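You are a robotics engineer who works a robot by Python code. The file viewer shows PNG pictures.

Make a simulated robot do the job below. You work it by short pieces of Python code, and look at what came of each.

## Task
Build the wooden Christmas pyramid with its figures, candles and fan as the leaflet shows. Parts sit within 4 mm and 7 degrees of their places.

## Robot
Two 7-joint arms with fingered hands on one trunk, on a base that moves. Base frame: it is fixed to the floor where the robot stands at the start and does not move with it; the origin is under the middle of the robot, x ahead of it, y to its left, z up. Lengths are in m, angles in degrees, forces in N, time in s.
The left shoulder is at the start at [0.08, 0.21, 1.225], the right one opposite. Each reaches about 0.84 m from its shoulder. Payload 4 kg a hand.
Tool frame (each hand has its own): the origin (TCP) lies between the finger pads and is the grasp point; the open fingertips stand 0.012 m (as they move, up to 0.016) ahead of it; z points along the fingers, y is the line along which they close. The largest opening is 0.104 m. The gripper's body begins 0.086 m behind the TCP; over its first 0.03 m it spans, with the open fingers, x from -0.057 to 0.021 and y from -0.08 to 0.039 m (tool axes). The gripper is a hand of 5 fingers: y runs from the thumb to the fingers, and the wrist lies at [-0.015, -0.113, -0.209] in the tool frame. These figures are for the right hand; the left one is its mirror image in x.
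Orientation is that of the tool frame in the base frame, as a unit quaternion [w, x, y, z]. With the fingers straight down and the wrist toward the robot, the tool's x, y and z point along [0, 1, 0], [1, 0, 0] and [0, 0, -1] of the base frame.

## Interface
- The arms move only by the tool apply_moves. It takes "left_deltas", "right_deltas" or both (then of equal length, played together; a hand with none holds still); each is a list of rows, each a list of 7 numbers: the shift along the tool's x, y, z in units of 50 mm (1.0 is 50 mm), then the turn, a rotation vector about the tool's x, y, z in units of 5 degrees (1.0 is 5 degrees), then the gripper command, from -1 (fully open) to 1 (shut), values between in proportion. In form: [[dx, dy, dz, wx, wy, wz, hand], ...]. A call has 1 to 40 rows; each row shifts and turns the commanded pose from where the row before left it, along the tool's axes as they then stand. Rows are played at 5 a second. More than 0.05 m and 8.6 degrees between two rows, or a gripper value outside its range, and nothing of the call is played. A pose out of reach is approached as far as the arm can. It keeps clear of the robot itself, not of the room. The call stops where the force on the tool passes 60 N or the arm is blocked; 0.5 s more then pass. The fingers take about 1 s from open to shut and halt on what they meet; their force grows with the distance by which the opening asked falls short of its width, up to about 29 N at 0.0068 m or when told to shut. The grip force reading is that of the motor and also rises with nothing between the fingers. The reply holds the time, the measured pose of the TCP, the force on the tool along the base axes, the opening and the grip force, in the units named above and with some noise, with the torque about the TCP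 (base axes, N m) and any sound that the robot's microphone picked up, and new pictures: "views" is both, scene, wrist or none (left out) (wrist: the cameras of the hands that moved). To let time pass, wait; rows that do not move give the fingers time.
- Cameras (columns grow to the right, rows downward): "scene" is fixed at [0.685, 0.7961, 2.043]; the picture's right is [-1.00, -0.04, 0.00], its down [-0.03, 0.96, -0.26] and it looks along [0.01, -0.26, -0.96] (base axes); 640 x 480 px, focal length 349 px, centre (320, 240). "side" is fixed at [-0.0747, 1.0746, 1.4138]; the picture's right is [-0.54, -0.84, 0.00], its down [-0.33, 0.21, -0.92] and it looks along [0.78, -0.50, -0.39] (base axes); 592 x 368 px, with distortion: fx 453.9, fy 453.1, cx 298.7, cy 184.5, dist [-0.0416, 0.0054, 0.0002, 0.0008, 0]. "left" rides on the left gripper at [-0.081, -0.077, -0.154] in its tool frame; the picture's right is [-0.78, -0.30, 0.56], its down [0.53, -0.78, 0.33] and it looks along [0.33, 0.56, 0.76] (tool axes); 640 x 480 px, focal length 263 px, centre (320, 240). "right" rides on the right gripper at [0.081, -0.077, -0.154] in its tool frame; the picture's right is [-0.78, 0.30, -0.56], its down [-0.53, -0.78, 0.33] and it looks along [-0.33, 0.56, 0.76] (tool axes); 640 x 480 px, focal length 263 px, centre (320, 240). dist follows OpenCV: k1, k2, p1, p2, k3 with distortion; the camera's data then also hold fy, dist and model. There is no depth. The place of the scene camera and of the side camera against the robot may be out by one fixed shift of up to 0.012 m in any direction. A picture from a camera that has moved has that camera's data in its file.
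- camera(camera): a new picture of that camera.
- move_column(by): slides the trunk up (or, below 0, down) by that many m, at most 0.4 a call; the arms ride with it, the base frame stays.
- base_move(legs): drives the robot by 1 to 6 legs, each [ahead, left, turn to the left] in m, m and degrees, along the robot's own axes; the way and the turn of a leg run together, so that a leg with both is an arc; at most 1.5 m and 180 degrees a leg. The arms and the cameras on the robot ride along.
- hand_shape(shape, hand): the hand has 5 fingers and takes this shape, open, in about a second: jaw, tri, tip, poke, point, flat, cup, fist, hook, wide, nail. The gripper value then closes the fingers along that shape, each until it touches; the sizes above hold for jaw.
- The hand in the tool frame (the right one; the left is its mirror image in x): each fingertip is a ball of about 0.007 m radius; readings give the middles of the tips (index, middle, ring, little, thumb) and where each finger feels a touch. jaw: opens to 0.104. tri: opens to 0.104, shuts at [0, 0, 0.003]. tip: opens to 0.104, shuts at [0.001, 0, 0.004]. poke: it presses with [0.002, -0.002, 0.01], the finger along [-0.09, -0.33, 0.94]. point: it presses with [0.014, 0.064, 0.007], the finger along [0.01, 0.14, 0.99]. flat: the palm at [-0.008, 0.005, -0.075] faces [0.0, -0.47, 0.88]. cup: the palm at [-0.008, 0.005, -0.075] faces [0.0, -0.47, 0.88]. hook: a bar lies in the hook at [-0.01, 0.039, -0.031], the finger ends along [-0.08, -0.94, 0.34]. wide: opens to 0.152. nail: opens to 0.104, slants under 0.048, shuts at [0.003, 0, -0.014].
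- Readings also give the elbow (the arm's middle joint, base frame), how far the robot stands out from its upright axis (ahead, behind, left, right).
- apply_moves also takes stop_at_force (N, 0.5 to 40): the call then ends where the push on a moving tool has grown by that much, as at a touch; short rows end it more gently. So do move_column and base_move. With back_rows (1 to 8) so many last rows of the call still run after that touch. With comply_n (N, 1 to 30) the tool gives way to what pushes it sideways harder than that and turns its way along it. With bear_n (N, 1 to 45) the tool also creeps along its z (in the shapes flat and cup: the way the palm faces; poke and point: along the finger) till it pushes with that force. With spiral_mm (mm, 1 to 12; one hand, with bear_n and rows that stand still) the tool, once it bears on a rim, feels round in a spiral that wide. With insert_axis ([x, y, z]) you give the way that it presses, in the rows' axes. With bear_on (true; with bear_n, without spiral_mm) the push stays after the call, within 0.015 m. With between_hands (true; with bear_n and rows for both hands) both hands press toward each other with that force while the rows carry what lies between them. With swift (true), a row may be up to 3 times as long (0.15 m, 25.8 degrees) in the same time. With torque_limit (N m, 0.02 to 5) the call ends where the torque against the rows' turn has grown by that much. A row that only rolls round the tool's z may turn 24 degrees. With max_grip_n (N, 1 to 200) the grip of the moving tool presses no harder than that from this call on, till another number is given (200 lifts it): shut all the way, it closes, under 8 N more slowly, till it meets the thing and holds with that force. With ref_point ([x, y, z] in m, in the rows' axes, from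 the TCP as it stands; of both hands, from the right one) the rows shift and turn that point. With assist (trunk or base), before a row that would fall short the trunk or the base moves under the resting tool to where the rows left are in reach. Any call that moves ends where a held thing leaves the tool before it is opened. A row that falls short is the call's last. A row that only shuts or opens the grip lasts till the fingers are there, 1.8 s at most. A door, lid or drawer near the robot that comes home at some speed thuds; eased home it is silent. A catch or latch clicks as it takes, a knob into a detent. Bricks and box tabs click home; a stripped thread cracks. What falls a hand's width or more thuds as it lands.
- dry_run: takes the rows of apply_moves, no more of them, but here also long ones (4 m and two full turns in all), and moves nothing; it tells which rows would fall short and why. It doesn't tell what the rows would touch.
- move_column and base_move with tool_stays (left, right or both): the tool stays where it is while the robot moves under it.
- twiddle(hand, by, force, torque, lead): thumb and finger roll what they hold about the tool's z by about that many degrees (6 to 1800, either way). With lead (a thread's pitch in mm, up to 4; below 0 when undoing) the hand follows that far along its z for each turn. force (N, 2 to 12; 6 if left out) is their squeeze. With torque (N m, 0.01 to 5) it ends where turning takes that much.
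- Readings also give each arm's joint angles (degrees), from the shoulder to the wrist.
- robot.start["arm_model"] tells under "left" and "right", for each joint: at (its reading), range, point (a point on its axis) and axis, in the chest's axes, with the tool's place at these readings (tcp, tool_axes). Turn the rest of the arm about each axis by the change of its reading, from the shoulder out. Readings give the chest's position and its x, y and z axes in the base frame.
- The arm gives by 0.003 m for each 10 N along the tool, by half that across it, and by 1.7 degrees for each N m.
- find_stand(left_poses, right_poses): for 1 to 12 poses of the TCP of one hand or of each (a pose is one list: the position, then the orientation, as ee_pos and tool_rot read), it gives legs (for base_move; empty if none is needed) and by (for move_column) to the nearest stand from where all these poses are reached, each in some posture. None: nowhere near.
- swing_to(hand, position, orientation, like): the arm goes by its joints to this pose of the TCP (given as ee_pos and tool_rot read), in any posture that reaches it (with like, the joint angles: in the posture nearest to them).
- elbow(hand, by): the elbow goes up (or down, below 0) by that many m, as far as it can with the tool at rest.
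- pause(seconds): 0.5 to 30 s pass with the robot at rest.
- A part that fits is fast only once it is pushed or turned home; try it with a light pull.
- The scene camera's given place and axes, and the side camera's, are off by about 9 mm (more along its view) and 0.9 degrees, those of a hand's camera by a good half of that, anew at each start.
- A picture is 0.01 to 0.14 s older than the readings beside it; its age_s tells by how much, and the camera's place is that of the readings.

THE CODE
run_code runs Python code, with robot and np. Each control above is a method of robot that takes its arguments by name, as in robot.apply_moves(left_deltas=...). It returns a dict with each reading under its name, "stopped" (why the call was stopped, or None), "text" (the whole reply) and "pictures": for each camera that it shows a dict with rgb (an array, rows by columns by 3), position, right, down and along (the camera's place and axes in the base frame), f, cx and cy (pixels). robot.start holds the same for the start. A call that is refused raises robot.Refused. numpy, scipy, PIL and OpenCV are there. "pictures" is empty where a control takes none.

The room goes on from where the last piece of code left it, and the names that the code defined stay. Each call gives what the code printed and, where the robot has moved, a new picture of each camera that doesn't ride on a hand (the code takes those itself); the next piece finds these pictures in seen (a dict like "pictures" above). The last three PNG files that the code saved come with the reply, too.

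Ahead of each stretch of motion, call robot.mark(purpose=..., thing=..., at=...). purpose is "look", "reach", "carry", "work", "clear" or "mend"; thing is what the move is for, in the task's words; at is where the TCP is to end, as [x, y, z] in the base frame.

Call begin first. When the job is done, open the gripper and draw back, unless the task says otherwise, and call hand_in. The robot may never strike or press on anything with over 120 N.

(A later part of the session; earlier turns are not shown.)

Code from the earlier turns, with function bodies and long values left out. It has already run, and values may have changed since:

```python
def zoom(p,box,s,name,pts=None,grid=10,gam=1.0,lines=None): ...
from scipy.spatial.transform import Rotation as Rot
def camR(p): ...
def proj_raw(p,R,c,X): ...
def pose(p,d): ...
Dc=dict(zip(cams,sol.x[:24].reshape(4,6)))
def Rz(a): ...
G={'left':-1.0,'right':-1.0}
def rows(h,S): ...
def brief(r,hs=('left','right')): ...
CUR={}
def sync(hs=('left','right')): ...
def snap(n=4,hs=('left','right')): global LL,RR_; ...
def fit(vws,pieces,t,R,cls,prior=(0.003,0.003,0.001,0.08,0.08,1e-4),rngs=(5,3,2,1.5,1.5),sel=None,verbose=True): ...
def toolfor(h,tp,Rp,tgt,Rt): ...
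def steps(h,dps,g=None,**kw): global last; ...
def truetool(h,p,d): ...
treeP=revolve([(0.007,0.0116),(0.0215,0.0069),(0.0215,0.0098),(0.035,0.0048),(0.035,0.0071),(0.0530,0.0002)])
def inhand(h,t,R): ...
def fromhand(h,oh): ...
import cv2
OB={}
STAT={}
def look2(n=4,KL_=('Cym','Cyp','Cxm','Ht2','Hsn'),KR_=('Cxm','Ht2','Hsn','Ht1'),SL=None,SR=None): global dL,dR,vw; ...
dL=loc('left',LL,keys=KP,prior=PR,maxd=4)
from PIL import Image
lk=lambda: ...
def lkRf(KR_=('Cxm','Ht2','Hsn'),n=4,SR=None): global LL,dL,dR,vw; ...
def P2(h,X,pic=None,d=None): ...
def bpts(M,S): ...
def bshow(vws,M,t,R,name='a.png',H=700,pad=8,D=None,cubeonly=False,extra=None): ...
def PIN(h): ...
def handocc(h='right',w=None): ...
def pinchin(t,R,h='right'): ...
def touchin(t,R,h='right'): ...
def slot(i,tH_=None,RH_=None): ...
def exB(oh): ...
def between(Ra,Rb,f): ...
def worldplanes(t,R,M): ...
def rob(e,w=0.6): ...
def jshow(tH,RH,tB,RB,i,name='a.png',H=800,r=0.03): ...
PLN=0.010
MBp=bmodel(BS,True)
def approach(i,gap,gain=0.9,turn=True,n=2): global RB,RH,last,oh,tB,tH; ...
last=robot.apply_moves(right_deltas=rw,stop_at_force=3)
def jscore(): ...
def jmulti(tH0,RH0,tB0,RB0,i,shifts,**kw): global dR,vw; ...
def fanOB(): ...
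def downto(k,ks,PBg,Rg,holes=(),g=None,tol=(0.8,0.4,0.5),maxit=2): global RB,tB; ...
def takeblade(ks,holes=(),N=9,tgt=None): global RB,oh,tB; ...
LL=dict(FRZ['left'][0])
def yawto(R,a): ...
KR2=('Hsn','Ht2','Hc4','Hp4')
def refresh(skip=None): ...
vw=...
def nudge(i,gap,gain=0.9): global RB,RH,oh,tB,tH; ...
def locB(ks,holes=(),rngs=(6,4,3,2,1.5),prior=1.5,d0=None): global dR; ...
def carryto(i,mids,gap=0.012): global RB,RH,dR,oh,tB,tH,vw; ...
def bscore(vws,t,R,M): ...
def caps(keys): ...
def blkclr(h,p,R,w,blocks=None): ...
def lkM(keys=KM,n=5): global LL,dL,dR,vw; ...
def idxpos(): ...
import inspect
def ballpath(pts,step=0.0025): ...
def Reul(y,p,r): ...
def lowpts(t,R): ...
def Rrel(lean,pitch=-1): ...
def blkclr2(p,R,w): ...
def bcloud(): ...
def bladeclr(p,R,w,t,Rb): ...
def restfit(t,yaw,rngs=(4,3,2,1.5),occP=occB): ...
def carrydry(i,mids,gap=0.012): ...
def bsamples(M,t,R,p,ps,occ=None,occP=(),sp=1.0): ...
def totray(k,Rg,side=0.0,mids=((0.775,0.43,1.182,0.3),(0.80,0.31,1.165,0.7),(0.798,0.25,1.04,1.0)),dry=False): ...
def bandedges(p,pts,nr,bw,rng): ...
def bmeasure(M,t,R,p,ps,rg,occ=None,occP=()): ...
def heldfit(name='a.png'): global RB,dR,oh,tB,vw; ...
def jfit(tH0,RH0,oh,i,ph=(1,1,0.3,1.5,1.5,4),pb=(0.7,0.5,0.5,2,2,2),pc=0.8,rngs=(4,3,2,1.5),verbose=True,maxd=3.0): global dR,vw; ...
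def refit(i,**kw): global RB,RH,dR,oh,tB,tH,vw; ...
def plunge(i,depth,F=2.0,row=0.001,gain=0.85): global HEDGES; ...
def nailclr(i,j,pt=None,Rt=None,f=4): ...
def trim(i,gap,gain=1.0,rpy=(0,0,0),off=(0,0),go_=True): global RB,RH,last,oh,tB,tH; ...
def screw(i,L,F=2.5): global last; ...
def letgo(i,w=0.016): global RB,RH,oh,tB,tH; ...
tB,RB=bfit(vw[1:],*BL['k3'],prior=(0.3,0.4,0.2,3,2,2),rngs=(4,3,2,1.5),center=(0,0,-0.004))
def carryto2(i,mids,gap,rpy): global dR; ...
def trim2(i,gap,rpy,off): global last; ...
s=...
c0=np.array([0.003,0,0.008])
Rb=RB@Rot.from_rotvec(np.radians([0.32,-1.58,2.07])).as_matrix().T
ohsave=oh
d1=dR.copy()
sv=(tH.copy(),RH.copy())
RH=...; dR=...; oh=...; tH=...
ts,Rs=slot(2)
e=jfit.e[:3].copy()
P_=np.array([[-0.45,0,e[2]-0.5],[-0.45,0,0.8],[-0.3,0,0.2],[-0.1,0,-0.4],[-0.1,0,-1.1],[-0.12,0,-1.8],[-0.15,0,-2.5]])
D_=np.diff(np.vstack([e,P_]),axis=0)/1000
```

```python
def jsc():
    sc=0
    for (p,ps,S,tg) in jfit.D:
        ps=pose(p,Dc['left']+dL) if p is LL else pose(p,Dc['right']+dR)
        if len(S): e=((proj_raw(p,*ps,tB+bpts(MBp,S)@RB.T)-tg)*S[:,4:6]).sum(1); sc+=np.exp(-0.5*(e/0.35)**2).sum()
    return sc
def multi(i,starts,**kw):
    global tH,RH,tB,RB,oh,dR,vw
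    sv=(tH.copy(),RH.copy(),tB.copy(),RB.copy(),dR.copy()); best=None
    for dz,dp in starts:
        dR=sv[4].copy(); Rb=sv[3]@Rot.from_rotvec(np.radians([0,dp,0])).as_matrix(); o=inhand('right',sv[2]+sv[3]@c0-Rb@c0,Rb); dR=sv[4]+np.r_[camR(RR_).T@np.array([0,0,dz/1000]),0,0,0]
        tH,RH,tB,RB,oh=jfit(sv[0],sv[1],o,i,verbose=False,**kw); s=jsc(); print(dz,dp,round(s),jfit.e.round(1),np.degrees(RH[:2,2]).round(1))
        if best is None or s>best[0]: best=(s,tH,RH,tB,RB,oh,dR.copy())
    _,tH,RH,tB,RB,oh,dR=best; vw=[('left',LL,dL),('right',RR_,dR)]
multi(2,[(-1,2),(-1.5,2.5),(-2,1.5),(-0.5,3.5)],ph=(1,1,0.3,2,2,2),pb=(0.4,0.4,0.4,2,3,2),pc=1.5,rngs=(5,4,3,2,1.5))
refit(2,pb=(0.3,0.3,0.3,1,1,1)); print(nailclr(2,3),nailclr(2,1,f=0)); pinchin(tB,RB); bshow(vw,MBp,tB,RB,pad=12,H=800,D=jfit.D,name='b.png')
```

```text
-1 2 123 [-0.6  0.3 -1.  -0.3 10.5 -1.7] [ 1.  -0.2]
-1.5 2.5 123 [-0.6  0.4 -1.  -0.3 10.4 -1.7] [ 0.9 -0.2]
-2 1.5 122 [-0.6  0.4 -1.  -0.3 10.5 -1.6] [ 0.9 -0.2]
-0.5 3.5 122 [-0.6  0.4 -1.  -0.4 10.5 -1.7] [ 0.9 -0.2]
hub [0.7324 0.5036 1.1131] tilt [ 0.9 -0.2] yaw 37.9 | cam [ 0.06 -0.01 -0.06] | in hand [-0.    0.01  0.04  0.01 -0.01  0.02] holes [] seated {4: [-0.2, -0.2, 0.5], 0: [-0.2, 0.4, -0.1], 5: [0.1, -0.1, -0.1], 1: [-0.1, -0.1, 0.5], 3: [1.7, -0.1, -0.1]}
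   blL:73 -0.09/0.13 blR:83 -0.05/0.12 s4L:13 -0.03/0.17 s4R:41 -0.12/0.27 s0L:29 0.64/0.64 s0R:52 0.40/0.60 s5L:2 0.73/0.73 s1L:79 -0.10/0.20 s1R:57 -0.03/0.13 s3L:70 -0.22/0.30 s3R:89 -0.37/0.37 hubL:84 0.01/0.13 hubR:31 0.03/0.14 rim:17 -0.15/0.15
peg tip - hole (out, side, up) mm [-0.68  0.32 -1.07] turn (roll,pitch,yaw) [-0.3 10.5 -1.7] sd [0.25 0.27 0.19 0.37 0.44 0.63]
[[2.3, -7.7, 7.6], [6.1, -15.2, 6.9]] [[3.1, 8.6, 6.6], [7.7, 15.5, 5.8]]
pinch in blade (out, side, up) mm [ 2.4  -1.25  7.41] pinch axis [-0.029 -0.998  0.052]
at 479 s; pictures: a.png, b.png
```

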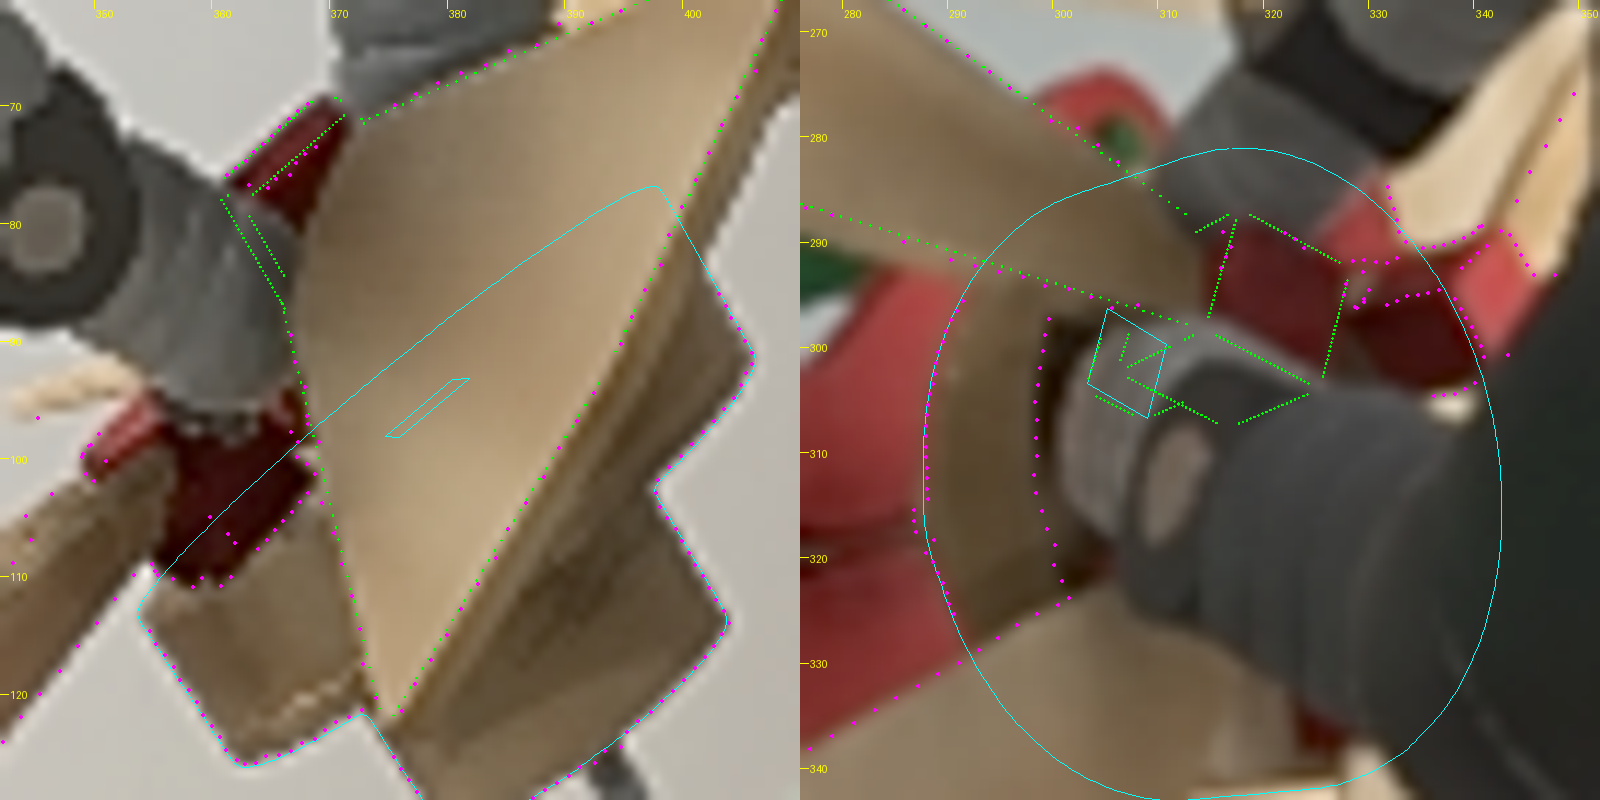

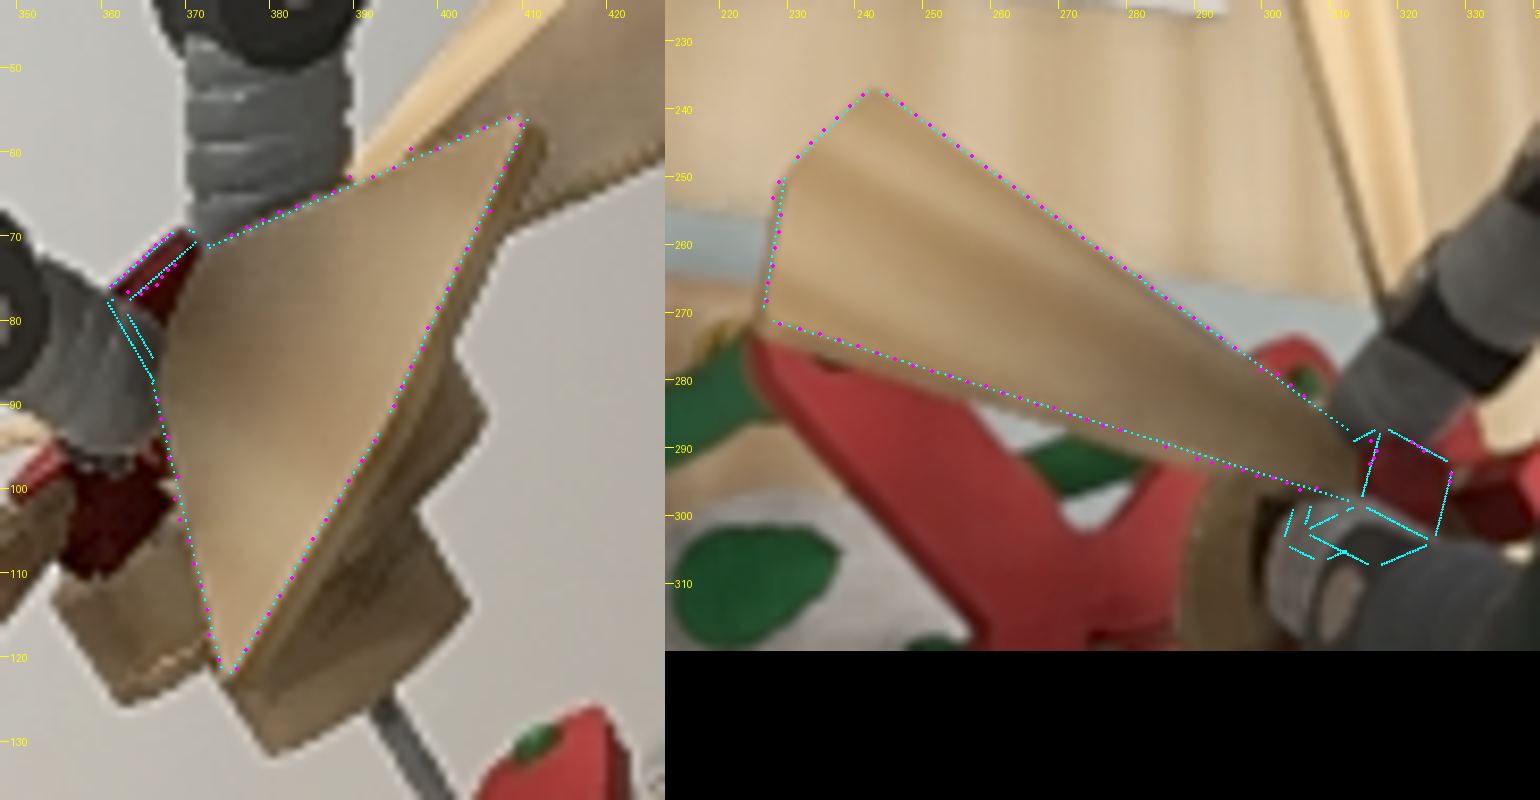

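```python
def screw(i,L,F=2.5,starts=((0,0),(-1,2),(1,-2))):
    global last
    ts,Rs=slot(i); sync(); S=[]
    for l in L:
        Rt=Rs@Rot.from_rotvec(np.radians(l[3:])).as_matrix(); S.append((*toolfor('right',tB,RB,ts+Rs@np.array(l[:3])/1000+PLN*Rt[:,2],Rt),G['right']))
    last=robot.apply_moves(right_deltas=rows('right',S),stop_at_force=F); sync(); brief(last,['right']); look2(i,starts)
def look2(i,starts=((0,0),(-1,2),(1,-2))):
    global tB,RB,dR,vw
    d0=dR.copy(); lkRf(KR2,6)
    if dR is None: dR=d0
    else: dR=dR+np.r_[camR(RR_).T@CAMB,0,0,0]
    vw=[('left',LL,dL),('right',RR_,dR)]; tB,RB=fromhand('right',oh); oh0=oh
    multi(i,starts,ph=(1,1,0.3,2,2,2),pb=(0.3,0.3,0.3,2,3,2),pc=1.5,rngs=(5,4,3,2,1.5)); refit(i,pb=(0.2,0.2,0.2,1,1,1),rngs=(2,1.5))
    print('turn in hand',np.degrees(Rot.from_matrix(oh0[1].T@oh[1]).as_rotvec()).round(1)); pinchin(tB,RB); touchin(tB,RB)
CAMB=np.array([-0.0016,0.0013,-0.0013])
r0,p0_,y0=jfit.e[3:]
screw(2,[(-0.6,0.3,-0.72,r0,p0_,y0),(-0.05,0.25,-0.72,r0,p0_,y0),(0.5,0.2,-0.75,r0,p0_,y0),(0.5,0.2,-1.3,r0,p0_-0.6,y0),(0.4,0.2,-1.9,r0,p0_-1.4,y0),(0.3,0.2,-2.5,r0,p0_-2.5,y0)],F=2)
```

```text
right t 481.0 p [0.7157 0.5109 1.1315] F [1.2, 1.0, -0.2] T [0.02, 0.04, 0.0] w 0.0062 gf 8.6 q [-11  49 -43  92  35 -85   0]
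  > right_touch: [[0.0014, 0.0036, 0.0038], -, -, -, [0.0005, -0.0063, 0.0031]]
  > right joints allow a turn about the tool's z of: [80.0, -120.0]
right loc ['Hc4', 'Pmp', 'Pmm'] rms 0.9 sd tcp shift mm [-1.77 -0.42  0.75] rot [-0.02 -0.01  0.06]
0 0 124 [-0.1  0.  -3.8  1.8  5.7 -1.5] [ 1.4 -2.2]
-1 2 124 [-0.1  0.  -3.8  1.8  5.7 -1.5] [ 1.4 -2.2]
1 -2 124 [-0.1  0.  -3.8  1.8  5.7 -1.5] [ 1.4 -2.2]
hub [0.7309 0.5027 1.1131] tilt [ 1.5 -2.4] yaw 37.7 | cam [-0.08  0.03 -0.  ] | in hand [-0.01  0.01  0.    0.01 -0.01 -0.01] holes [] seated {4: [0.1, -0.1, -0.1], 0: [0.1, 0.2, -0.2], 5: [-0.0, 0.0, -0.0], 1: [-0.0, 0.2, 0.2], 3: [1.5, 0.1, 0.2]}
   blL:68 -0.14/0.14 blR:88 -0.05/0.12 s4L:6 0.53/0.89 s4R:44 -0.11/0.19 s0L:27 0.71/0.71 s0R:49 0.35/0.40 s1L:73 -0.13/0.19 s1R:60 -0.10/0.14 s3L:67 -0.26/0.34 s3R:94 -0.41/0.41 hubL:95 -0.03/0.09 hubR:31 0.02/0.33 rim:17 -0.14/0.23
peg tip - hole (out, side, up) mm [-0.16  0.05 -3.87] turn (roll,pitch,yaw) [ 1.9  5.9 -1.4] sd [0.23 0.26 0.2  0.35 0.47 0.59]
turn in hand [ 0.1 -3.   0.1]
pinch in blade (out, side, up) mm [ 2.43 -1.29  7.42] pinch axis [-0.028 -0.998  0.056]
touch in blade [[3.9, -5.3, 7.2], [3.3, 4.7, 7.4]]
at 481 s; pictures: scene, side, a.png
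```

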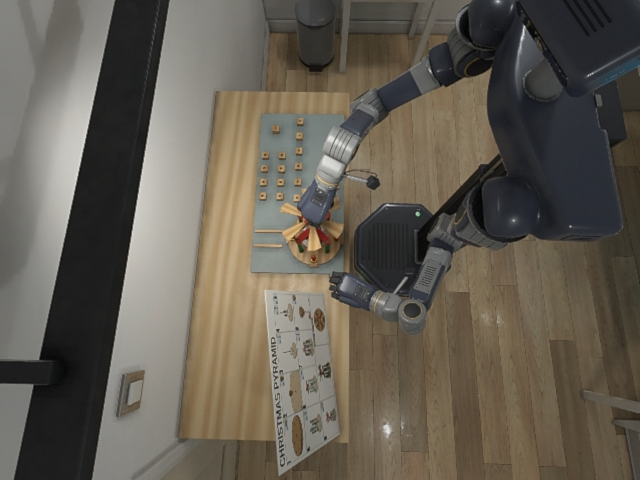

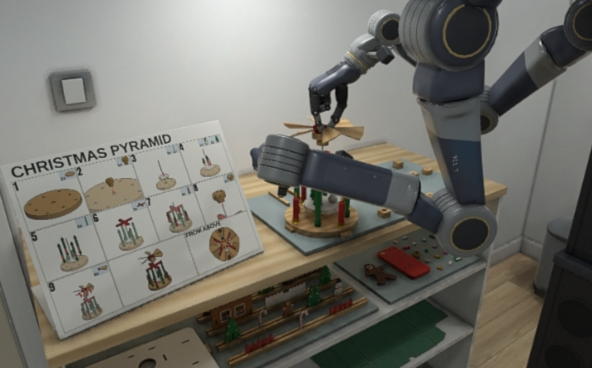

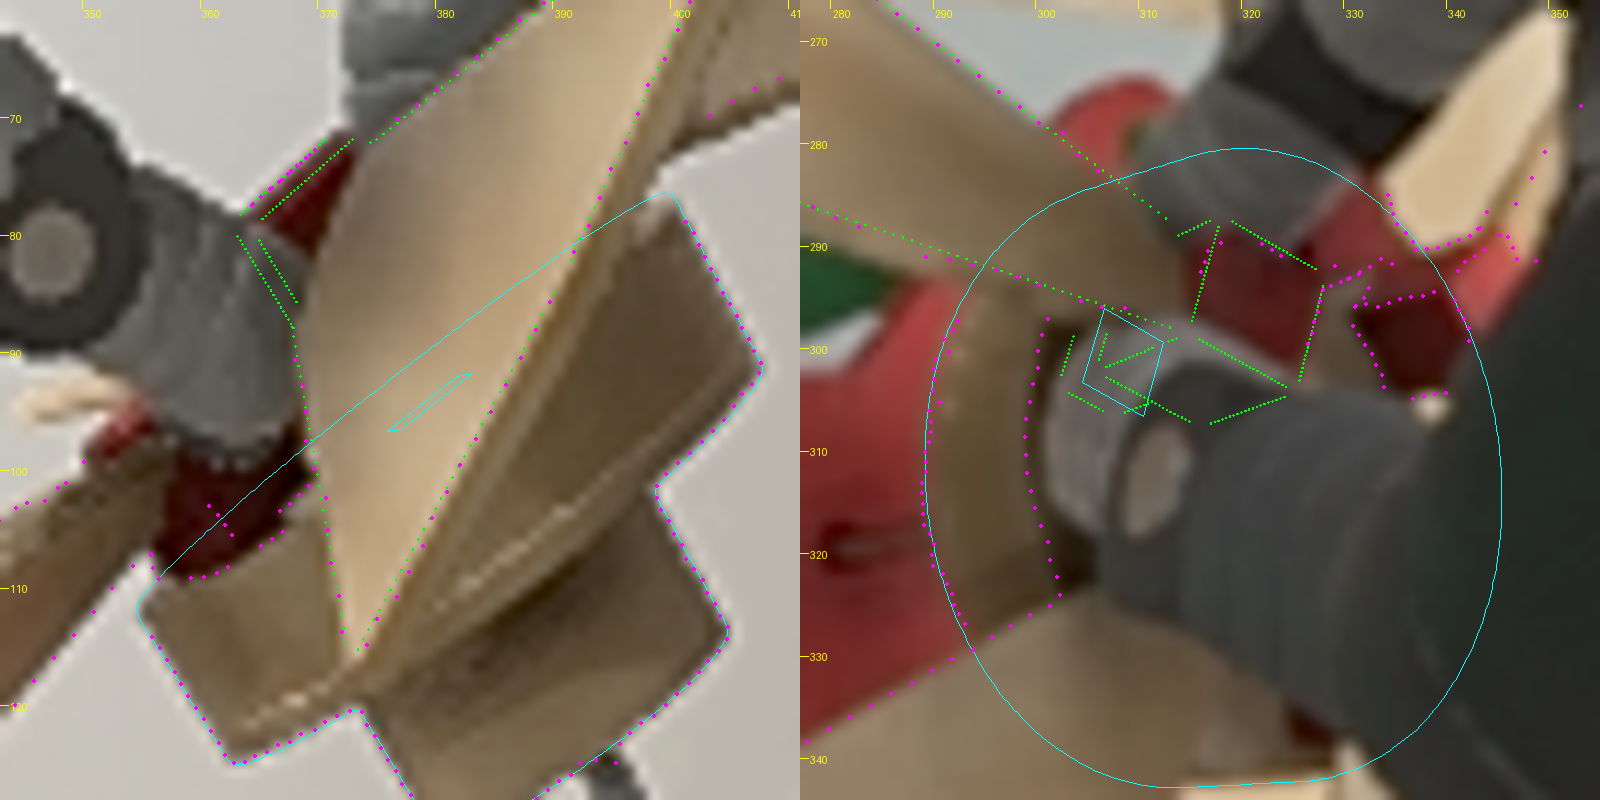

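```python
screw(2,[(-0.16,0.05,-4.5,1.7,4.6,-1.3),(-0.17,0.05,-5.3,1.5,3.6,-1.2),(-0.18,0.05,-6.2,1.3,3.0,-1.1),(-0.18,0.05,-7.2,1.1,2.6,-1.0),(-0.18,0.05,-8.2,1.0,2.3,-1.0),(-0.18,0.05,-9.1,0.9,2.1,-1.0),(-0.18,0.05,-9.9,0.8,2.0,-1.0),(-0.18,0.05,-10.6,0.8,2.0,-1.0)],F=2.5)
```

```text
right t 482.7 p [0.7164 0.5099 1.1243] F [-0.3, -0.1, 1.3] T [-0.03, 0.01, 0.05] w 0.0062 gf 8.9 q [ -9  48 -43  91  38 -82  -1]
  > right_touch: [[0.0007, 0.0044, 0.0043], -, -, -, [0.0004, -0.007, 0.0026]]
  > right joints allow a turn about the tool's z of: [80.0, -120.0]
right loc ['Hc4', 'Pmp', 'Pmm'] rms 0.5 sd tcp shift mm [-1.45 -0.16  2.43] rot [-0.01 -0.01  0.01]
0 0 120 [-0.   0.2 -9.4  2.   3.2 -0.7] [-0.1 -2.7]
-1 2 120 [-0.1  0.2 -9.4  2.   3.2 -0.7] [-0.1 -2.7]
1 -2 94 [ 1.9  0.4 -7.6  2.4  0.5  0.4] [-0.2 -2.6]
hub [0.7314 0.5029 1.113 ] tilt [-0.1 -2.7] yaw 37.8 | cam [ 0.08  0.01 -0.08] | in hand [ 0.01  0.    0.01  0.03 -0.04  0.02] holes [] seated {4: [0.0, -0.2, -0.0], 0: [-0.3, 0.5, -0.0], 5: [-0.0, 0.0, 0.0], 1: [0.2, 0.4, 0.5], 3: [-0.7, 0.4, 0.5]}
   blL:65 -0.11/0.21 blR:90 -0.07/0.12 s4L:10 0.04/0.62 s4R:42 -0.01/0.25 s0L:24 0.52/0.55 s0R:36 0.12/0.36 s5L:7 -0.17/0.17 s1L:60 -0.11/0.19 s1R:68 0.02/0.18 s3L:74 0.08/0.12 s3R:90 -0.38/0.39 hubL:90 0.04/0.09 hubR:29 0.01/0.23
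peg tip - hole (out, side, up) mm [ 0.01  0.13 -9.43] turn (roll,pitch,yaw) [ 2.   3.1 -0.7] sd [0.24 0.26 0.24 0.35 0.48 0.6 ]
turn in hand [0.2 2.2 0.4]
pinch in blade (out, side, up) mm [ 2.49 -1.26  7.37] pinch axis [-0.038 -0.998  0.059]
touch in blade [[3.3, -6.0, 6.8], [3.3, 5.4, 7.8]]
at 483 s; pictures: scene, side, a.png
```

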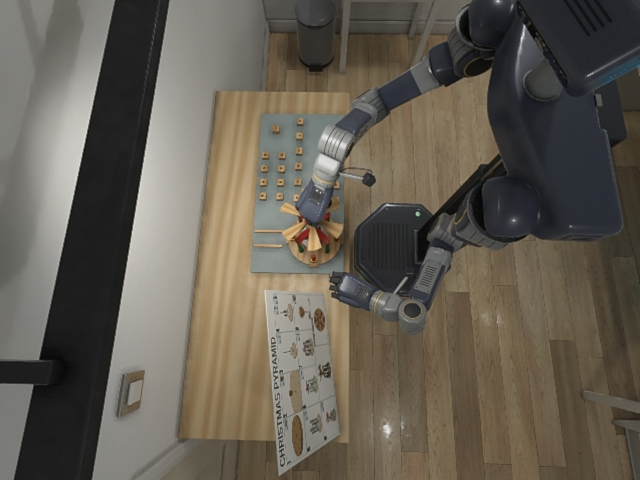

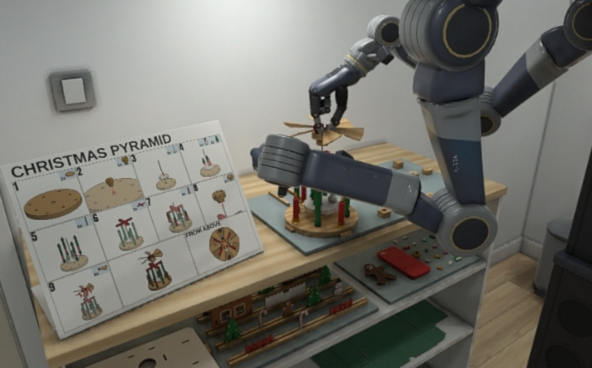

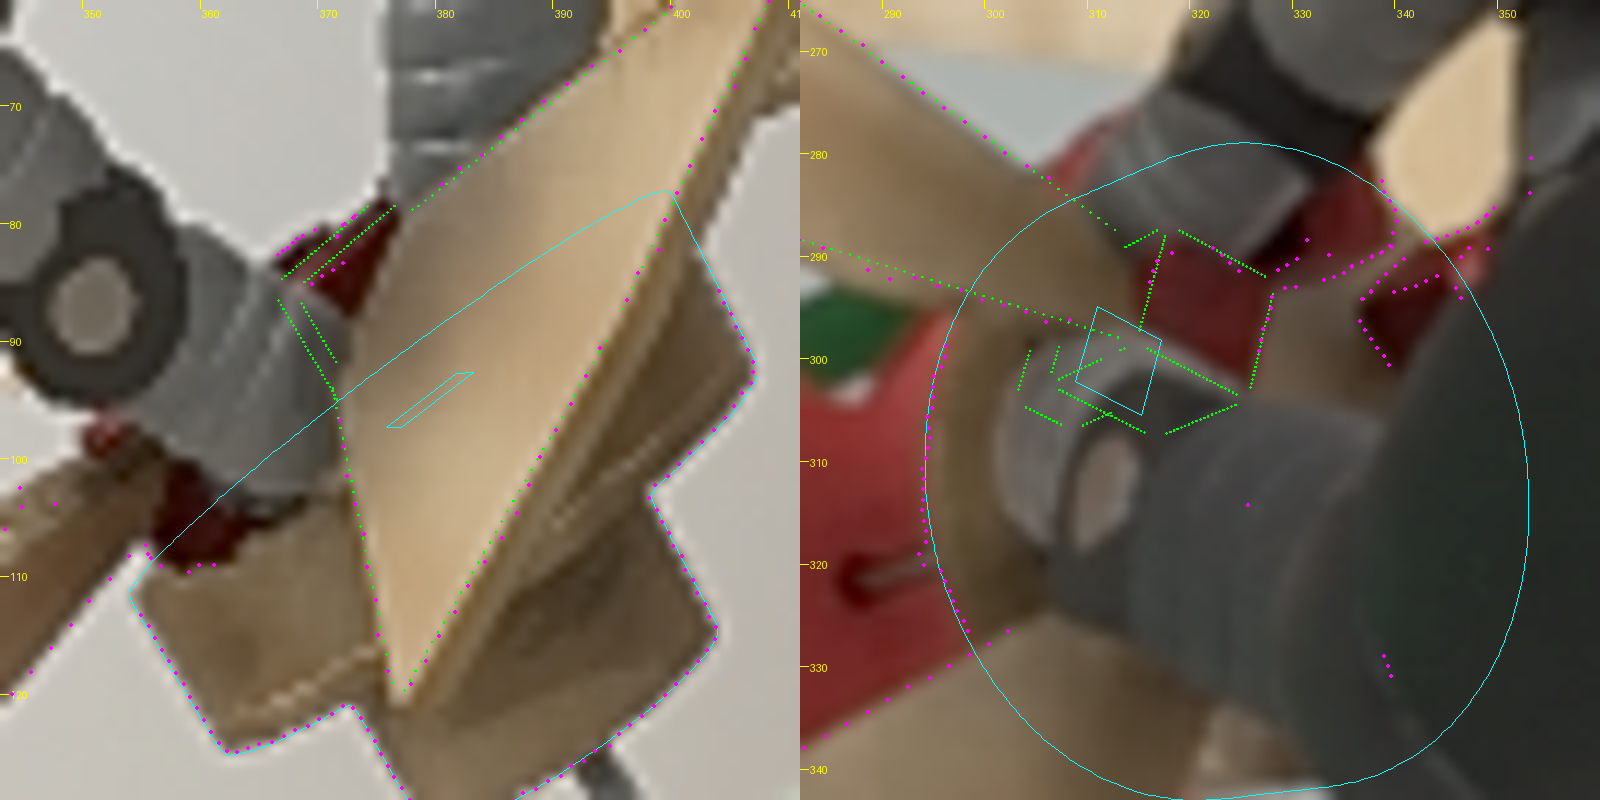

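```python
print({k:(np.round(v[0],4),np.round(v[1],4)) for k,v in OB.items() if k in('rod','treeA','treeB','snow','hub','crossA','crossB')})
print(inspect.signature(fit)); print(list(STAT)); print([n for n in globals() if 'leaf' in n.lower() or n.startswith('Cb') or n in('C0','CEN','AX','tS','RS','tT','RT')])
Image.fromarray(LL['rgb']).resize((1280,960),Image.BICUBIC).save('a.png')
Image.fromarray(RR_['rgb']).resize((1280,960),Image.BICUBIC).save('b.png')
```

```text
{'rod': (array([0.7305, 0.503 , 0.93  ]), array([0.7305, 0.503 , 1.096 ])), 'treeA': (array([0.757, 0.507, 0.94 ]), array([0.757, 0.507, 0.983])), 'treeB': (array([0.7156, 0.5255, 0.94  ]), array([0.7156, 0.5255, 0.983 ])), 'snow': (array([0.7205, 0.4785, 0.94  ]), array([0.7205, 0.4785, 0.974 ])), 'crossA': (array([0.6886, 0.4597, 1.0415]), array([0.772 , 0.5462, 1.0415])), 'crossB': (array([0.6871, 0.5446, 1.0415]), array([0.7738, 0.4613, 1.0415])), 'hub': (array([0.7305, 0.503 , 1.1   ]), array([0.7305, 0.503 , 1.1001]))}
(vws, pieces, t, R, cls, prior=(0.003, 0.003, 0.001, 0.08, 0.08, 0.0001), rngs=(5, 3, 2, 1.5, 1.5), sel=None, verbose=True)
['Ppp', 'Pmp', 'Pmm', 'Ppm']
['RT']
at 483 s; pictures: a.png, b.png
```

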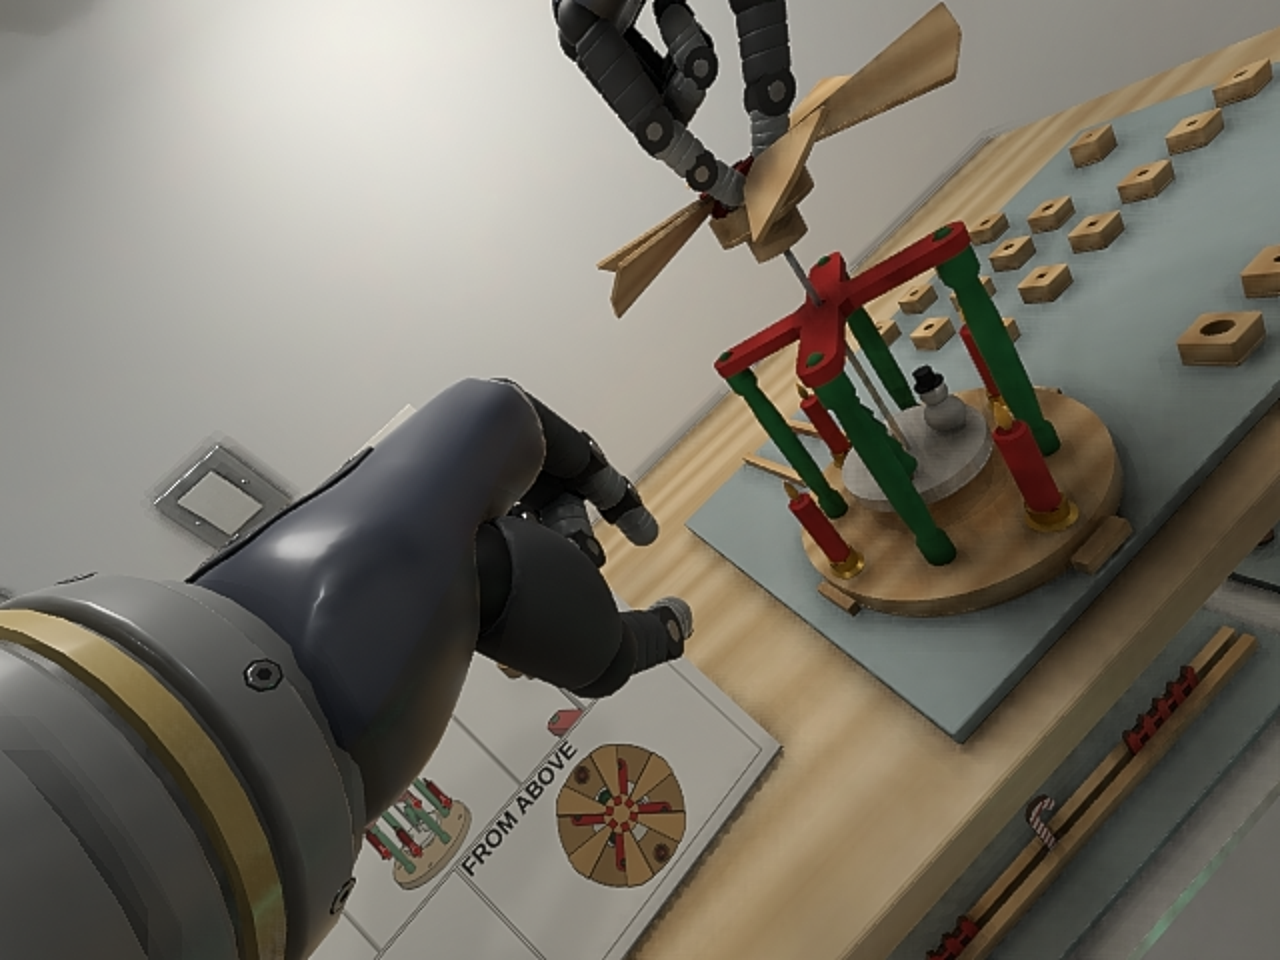

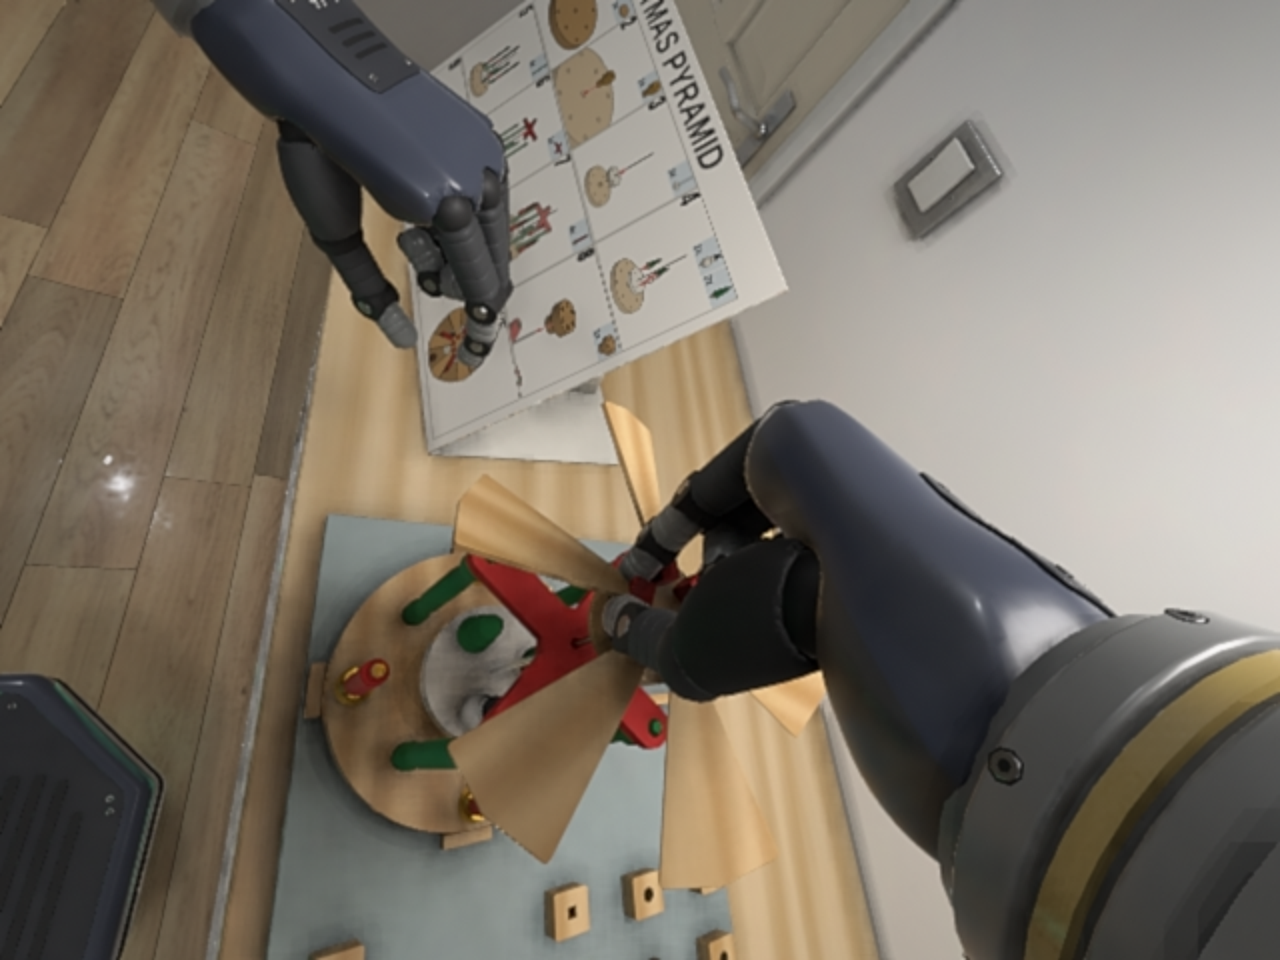

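```python
tT_,RT_=fit([('right',RR_,dR)],treeP,np.array([0.716,0.5255,0.9372]),np.eye(3),'green',prior=(0.004,0.004,0.0003,0.02,0.02,1e-4))
print(tT_,np.degrees(np.arctan2(tT_[1]-0.503,tT_[0]-0.7305)),np.hypot(tT_[1]-0.503,tT_[0]-0.7305))
lkRf(KR2,12)
# rectify the leaflet's top view on its plane
pA,pB=np.array([0.695,0.682,0.883]),np.array([0.842,0.705,1.145]); up_=(pB-pA)/np.linalg.norm(pB-pA); lat=np.cross(up_,[0,0,1.]); lat/=np.linalg.norm(lat); lat*=np.sign(lat[1])
a_=np.linspace(0.115,-0.005,960); b_=np.linspace(0.1,-0.02,960); Xg=pA+a_[None,:,None]*lat+b_[:,None,None]*up_
uv=P2('left',Xg.reshape(-1,3),LL,dL).reshape(960,960,2).astype(np.float32)
Image.fromarray((255*(cv2.remap(LL['rgb'],uv[...,0]-0.5,uv[...,1]-0.5,cv2.INTER_CUBIC)/255.)**0.6).astype(np.uint8)).save('a.png')
```

```text
fit t [0.7141 0.5272 0.9372] tilt(deg x,y) [ 0.4  -0.47] yaw 0.00 sd [0.29 0.23 0.3 ] [0.57 0.64 0.01] n [62] bias [0.02]
[0.7141 0.5272 0.9372] 124.18016764446652 0.029256092354880355
right loc ['Hc4', 'Pmp', 'Pmm'] rms 0.4 sd tcp shift mm [-1.43 -0.16  2.45] rot [-0.01 -0.01  0.01]
at 483 s; pictures: a.png
```

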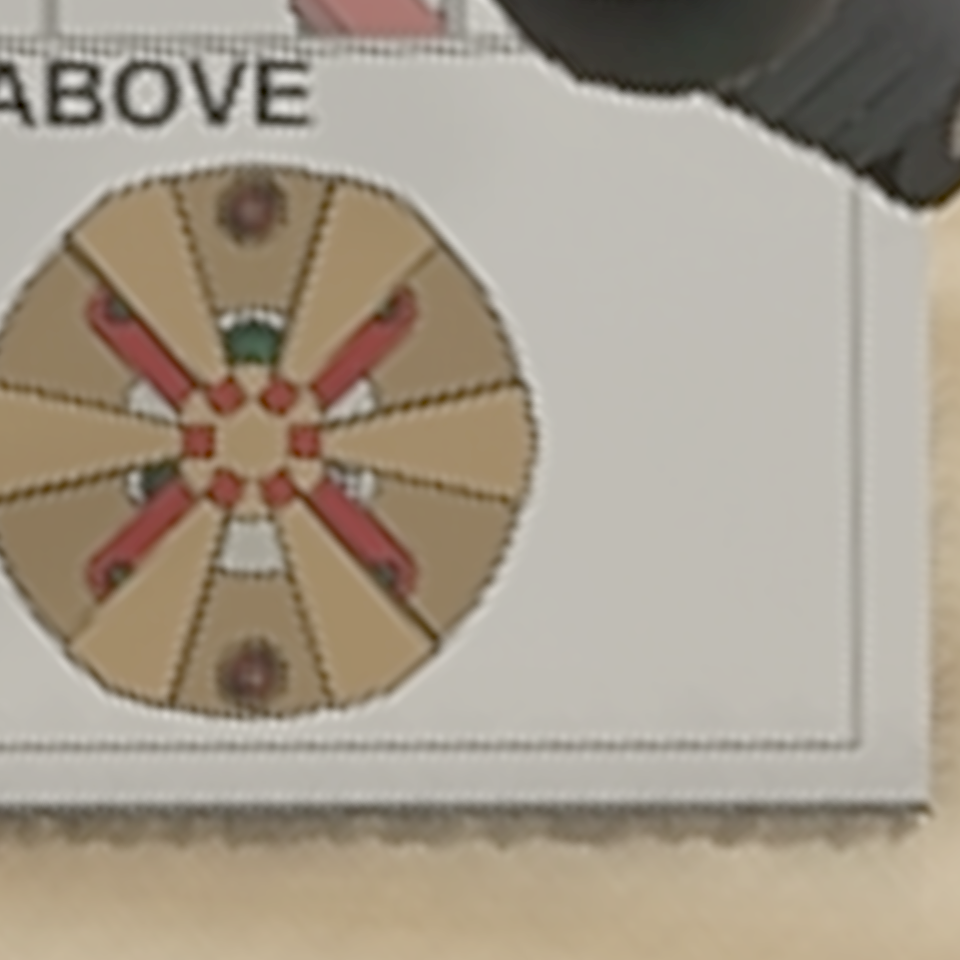

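```python
refit(2,pb=(0.2,0.2,0.2,1,1,1),pc=2)
def arc(deg,n=5,dz=0.0003):
    global last,tH,RH
    sync(); p0,R0=CUR['right']; pt,_=truetool('right',RR_,dR); c=tH+(p0-pt)
    S=[(c+Rz(deg*f)@(p0-c)+[0,0,dz*min(1,2*f)],Rz(deg*f)@R0,G['right']) for f in (1-np.cos(np.pi*np.arange(1,n+1)/n))/2]
    robot.mark(purpose='work',thing='fan',at=S[-1][0].round(4).tolist())
    last=robot.apply_moves(right_deltas=rows('right',S),stop_at_force=3); sync(); brief(last,['right']); RH=Rz(deg*0.85)@RH; refresh()
arc(-7.0)
look2(2)
tT_,RT_=fit([('right',RR_,dR)],treeP,np.array([0.7305,0.503,0.9372])+Rz(121)@[0.0285,0,0],np.eye(3),'green',prior=(0.004,0.004,0.0003,0.02,0.02,1e-4))
print(tT_,np.degrees(np.arctan2(tT_[1]-0.503,tT_[0]-0.7305)))
```

```text
hub [0.7315 0.5028 1.1129] tilt [-0.2 -2.7] yaw 37.8 | cam [-1.78  2.09 -2.21] | in hand [-0.   -0.01  0.01 -0.02  0.07 -0.02] holes [] seated {4: [-0.1, -0.3, 0.1], 0: [-0.2, 0.5, -0.1], 5: [-0.0, 0.0, 0.0], 1: [0.2, 0.3, 0.4], 3: [-0.7, 0.4, 0.7]}
   blL:66 -0.12/0.21 blR:89 -0.07/0.12 s4L:10 0.15/0.56 s4R:42 0.00/0.22 s0L:25 0.58/0.58 s0R:37 0.19/0.41 s5L:7 -0.17/0.17 s1L:60 -0.11/0.20 s1R:68 0.00/0.15 s3L:76 0.04/0.12 s3R:88 -0.42/0.43 hubL:90 0.02/0.08 hubR:30 0.03/0.30
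peg tip - hole (out, side, up) mm [-0.1   0.16 -9.34] turn (roll,pitch,yaw) [ 2.   3.2 -0.7] sd [0.24 0.26 0.24 0.35 0.48 0.6 ]
right t 484.2 p [0.7159 0.5118 1.1237] F [-0.1, 0.1, 1.4] T [-0.05, 0.01, 0.0] w 0.0056 gf 8.8 q [-10  47 -43  92  32 -83   7]
  > right_touch: [[0.0008, 0.0041, 0.0041], -, -, -, [-0.0008, -0.0086, 0.003]]
  > right joints allow a turn about the tool's z of: [80.0, -130.0]
right loc ['Hc4', 'Pmp', 'Pmm'] rms 0.9 sd tcp shift mm [-0.03  0.41  1.31] rot [ 0.   -0.    0.01]
0 0 118 [ 0.2  0.2 -9.5  1.   2.2 -1.8] [-0.8 -1.7]
-1 2 115 [ 0.2  0.2 -9.6  1.1  2.1 -1.8] [-0.8 -1.7]
1 -2 116 [ 0.2  0.2 -9.5  1.   2.1 -1.8] [-0.8 -1.7]
hub [0.7318 0.5029 1.1129] tilt [-0.9 -1.7] yaw 33.4 | cam [ 0.06 -0.01 -0.04] | in hand [-0.01  0.04 -0.   -0.02 -0.03 -0.03] holes [] seated {4: [0.1, -0.5, -0.1], 0: [0.0, 0.1, -0.3], 5: [-0.0, 0.0, 0.0], 1: [1.3, 0.2, 0.5], 3: [-0.6, 0.5, 0.6]}
   blL:58 -0.12/0.23 blR:88 -0.04/0.12 s4L:15 -0.46/0.83 s4R:36 -0.04/0.10 s0L:22 0.80/0.80 s0R:33 0.19/0.35 s5L:15 -0.34/0.34 s1L:57 -0.20/0.27 s1R:64 0.05/0.13 s3L:80 0.13/0.22 s3R:84 -0.35/0.36 hubL:85 -0.00/0.09 hubR:24 -0.05/0.21
peg tip - hole (out, side, up) mm [ 0.17  0.21 -9.49] turn (roll,pitch,yaw) [ 1.   2.1 -2. ] sd [0.25 0.28 0.26 0.37 0.51 0.65]
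turn in hand [-0.4 -0.2  1.6]
pinch in blade (out, side, up) mm [ 2.58 -1.59  7.37] pinch axis [-0.065 -0.997  0.051]
touch in blade [[3.3, -6.1, 6.9], [2.5, 6.7, 7.3]]
fit t [0.7152 0.5268 0.9372] tilt(deg x,y) [ 0.38 -0.37] yaw 0.00 sd [0.3  0.22 0.3 ] [0.57 0.65 0.01] n [62] bias [-0.]
[0.7152 0.5268 0.9372] 122.80145437571474
at 484 s; pictures: scene, side, a.png
```

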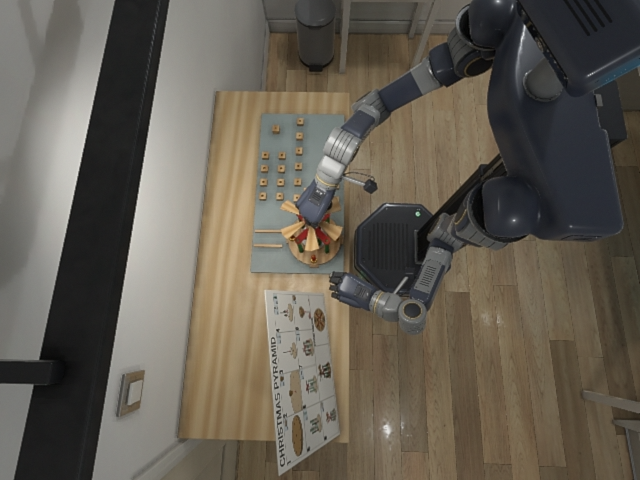

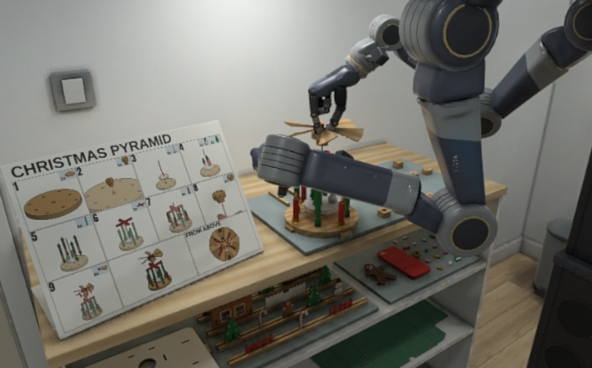

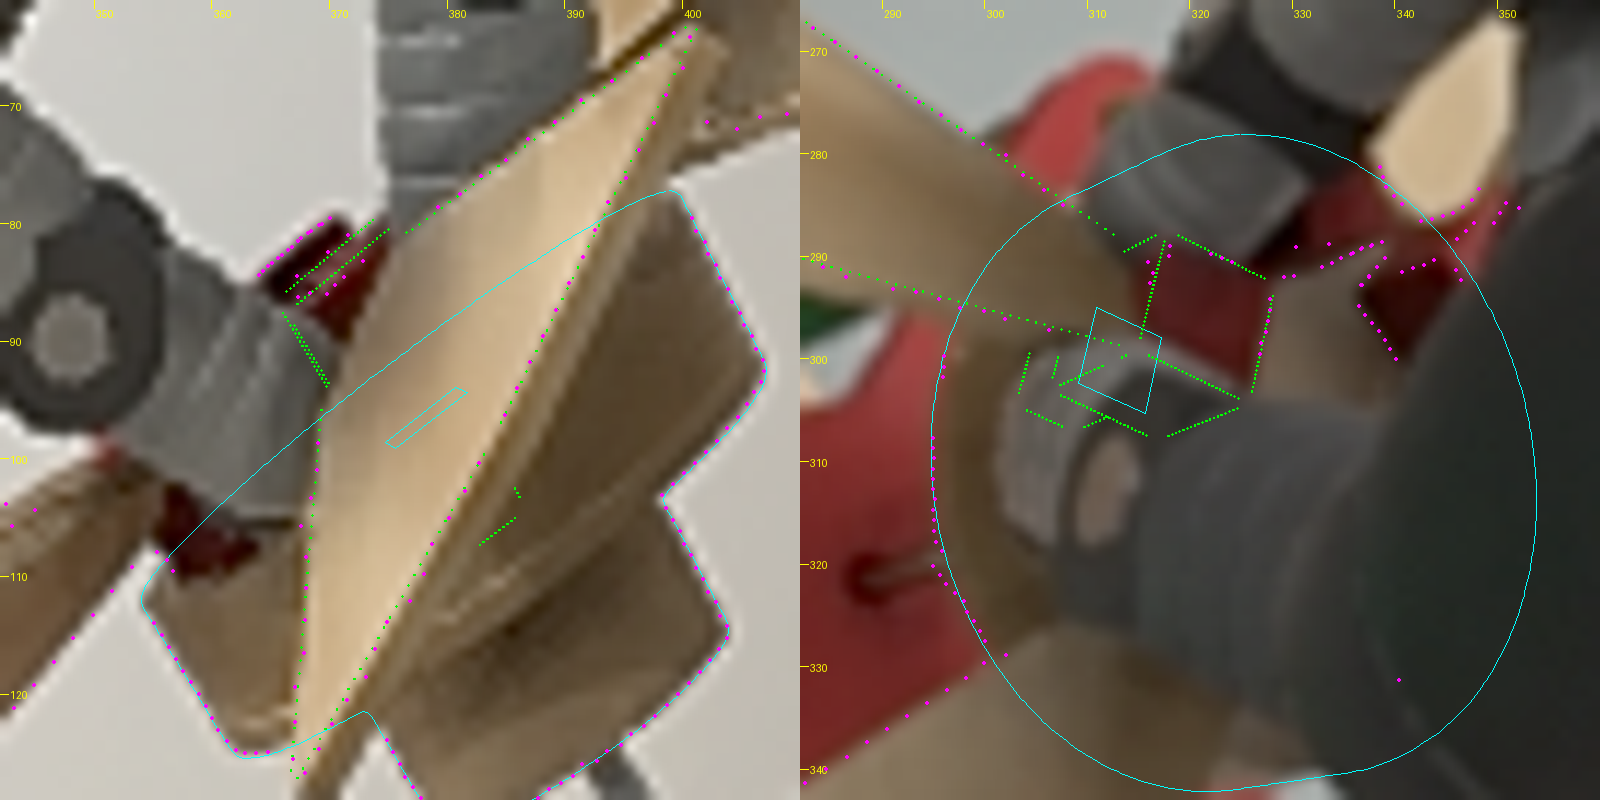

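```python
arc(-3.5,n=3,dz=0.0004)
look2(2)
tT_,RT_=fit([('right',RR_,dR)],treeP,np.array([0.7305,0.503,0.9372])+Rz(121)@[0.0285,0,0],np.eye(3),'green',prior=(0.004,0.004,0.0003,0.02,0.02,1e-4))
print(tT_,np.degrees(np.arctan2(tT_[1]-0.503,tT_[0]-0.7305)))
```

```text
right t 485.3 p [0.7168 0.5129 1.1246] F [0.5, 0.6, -0.1] T [0.02, -0.05, 0.01] w 0.0056 gf 8.7 q [-11  47 -43  93  30 -84  10]
  > right_touch: [[0.0004, 0.0037, 0.0037], -, -, -, [0.0002, -0.0062, 0.003]]
  > right joints allow a turn about the tool's z of: [70.0, -130.0]
right loc ['Hc4', 'Pmp', 'Pmm'] rms 0.7 sd tcp shift mm [-1.04  0.06  2.85] rot [-0.01 -0.01  0.02]
0 0 115 [ 0.3  0.5 -9.3  0.3  2.1 -2.2] [-0.4 -2.2]
-1 2 114 [ 0.3  0.5 -9.3  0.3  2.1 -2.3] [-0.4 -2.2]
1 -2 111 [ 1.8  0.7 -7.5  0.5  0.8 -1.5] [-0.4 -2.1]
hub [0.7318 0.5034 1.1128] tilt [-0.4 -2.2] yaw 30.8 | cam [ 0.09  0.02 -0.18] | in hand [ 0.01  0.06  0.06 -0.02 -0.1   0.02] holes [] seated {4: [0.3, -0.3, -0.3], 0: [-0.3, 0.4, 0.0], 5: [0.0, 0.0, -0.0], 1: [1.2, -0.1, 0.7], 3: [-0.6, 0.5, 0.5]}
   blL:60 -0.03/0.24 blR:88 -0.09/0.13 s4L:17 -0.19/0.50 s4R:39 -0.03/0.20 s0L:20 0.27/0.46 s0R:36 0.07/0.39 s5L:14 -0.29/0.29 s1L:57 -0.14/0.21 s1R:67 0.11/0.20 s3L:90 0.16/0.23 s3R:82 -0.28/0.29 hubL:86 -0.01/0.08 hubR:27 -0.00/0.18
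peg tip - hole (out, side, up) mm [ 0.21  0.47 -9.39] turn (roll,pitch,yaw) [ 0.3  2.1 -2.2] sd [0.24 0.28 0.22 0.37 0.49 0.64]
turn in hand [-0.9 -1.   0.1]
pinch in blade (out, side, up) mm [ 2.62 -1.97  7.2 ] pinch axis [-0.066 -0.997  0.036]
touch in blade [[3.0, -6.0, 7.1], [3.4, 3.9, 7.4]]
fit t [0.7153 0.5272 0.9372] tilt(deg x,y) [ 0.37 -0.32] yaw 0.00 sd [0.31 0.21 0.3 ] [0.57 0.67 0.01] n [62] bias [-0.03]
[0.7153 0.5272 0.9372] 122.07677490309455
at 485 s; pictures: scene, side, a.png
```

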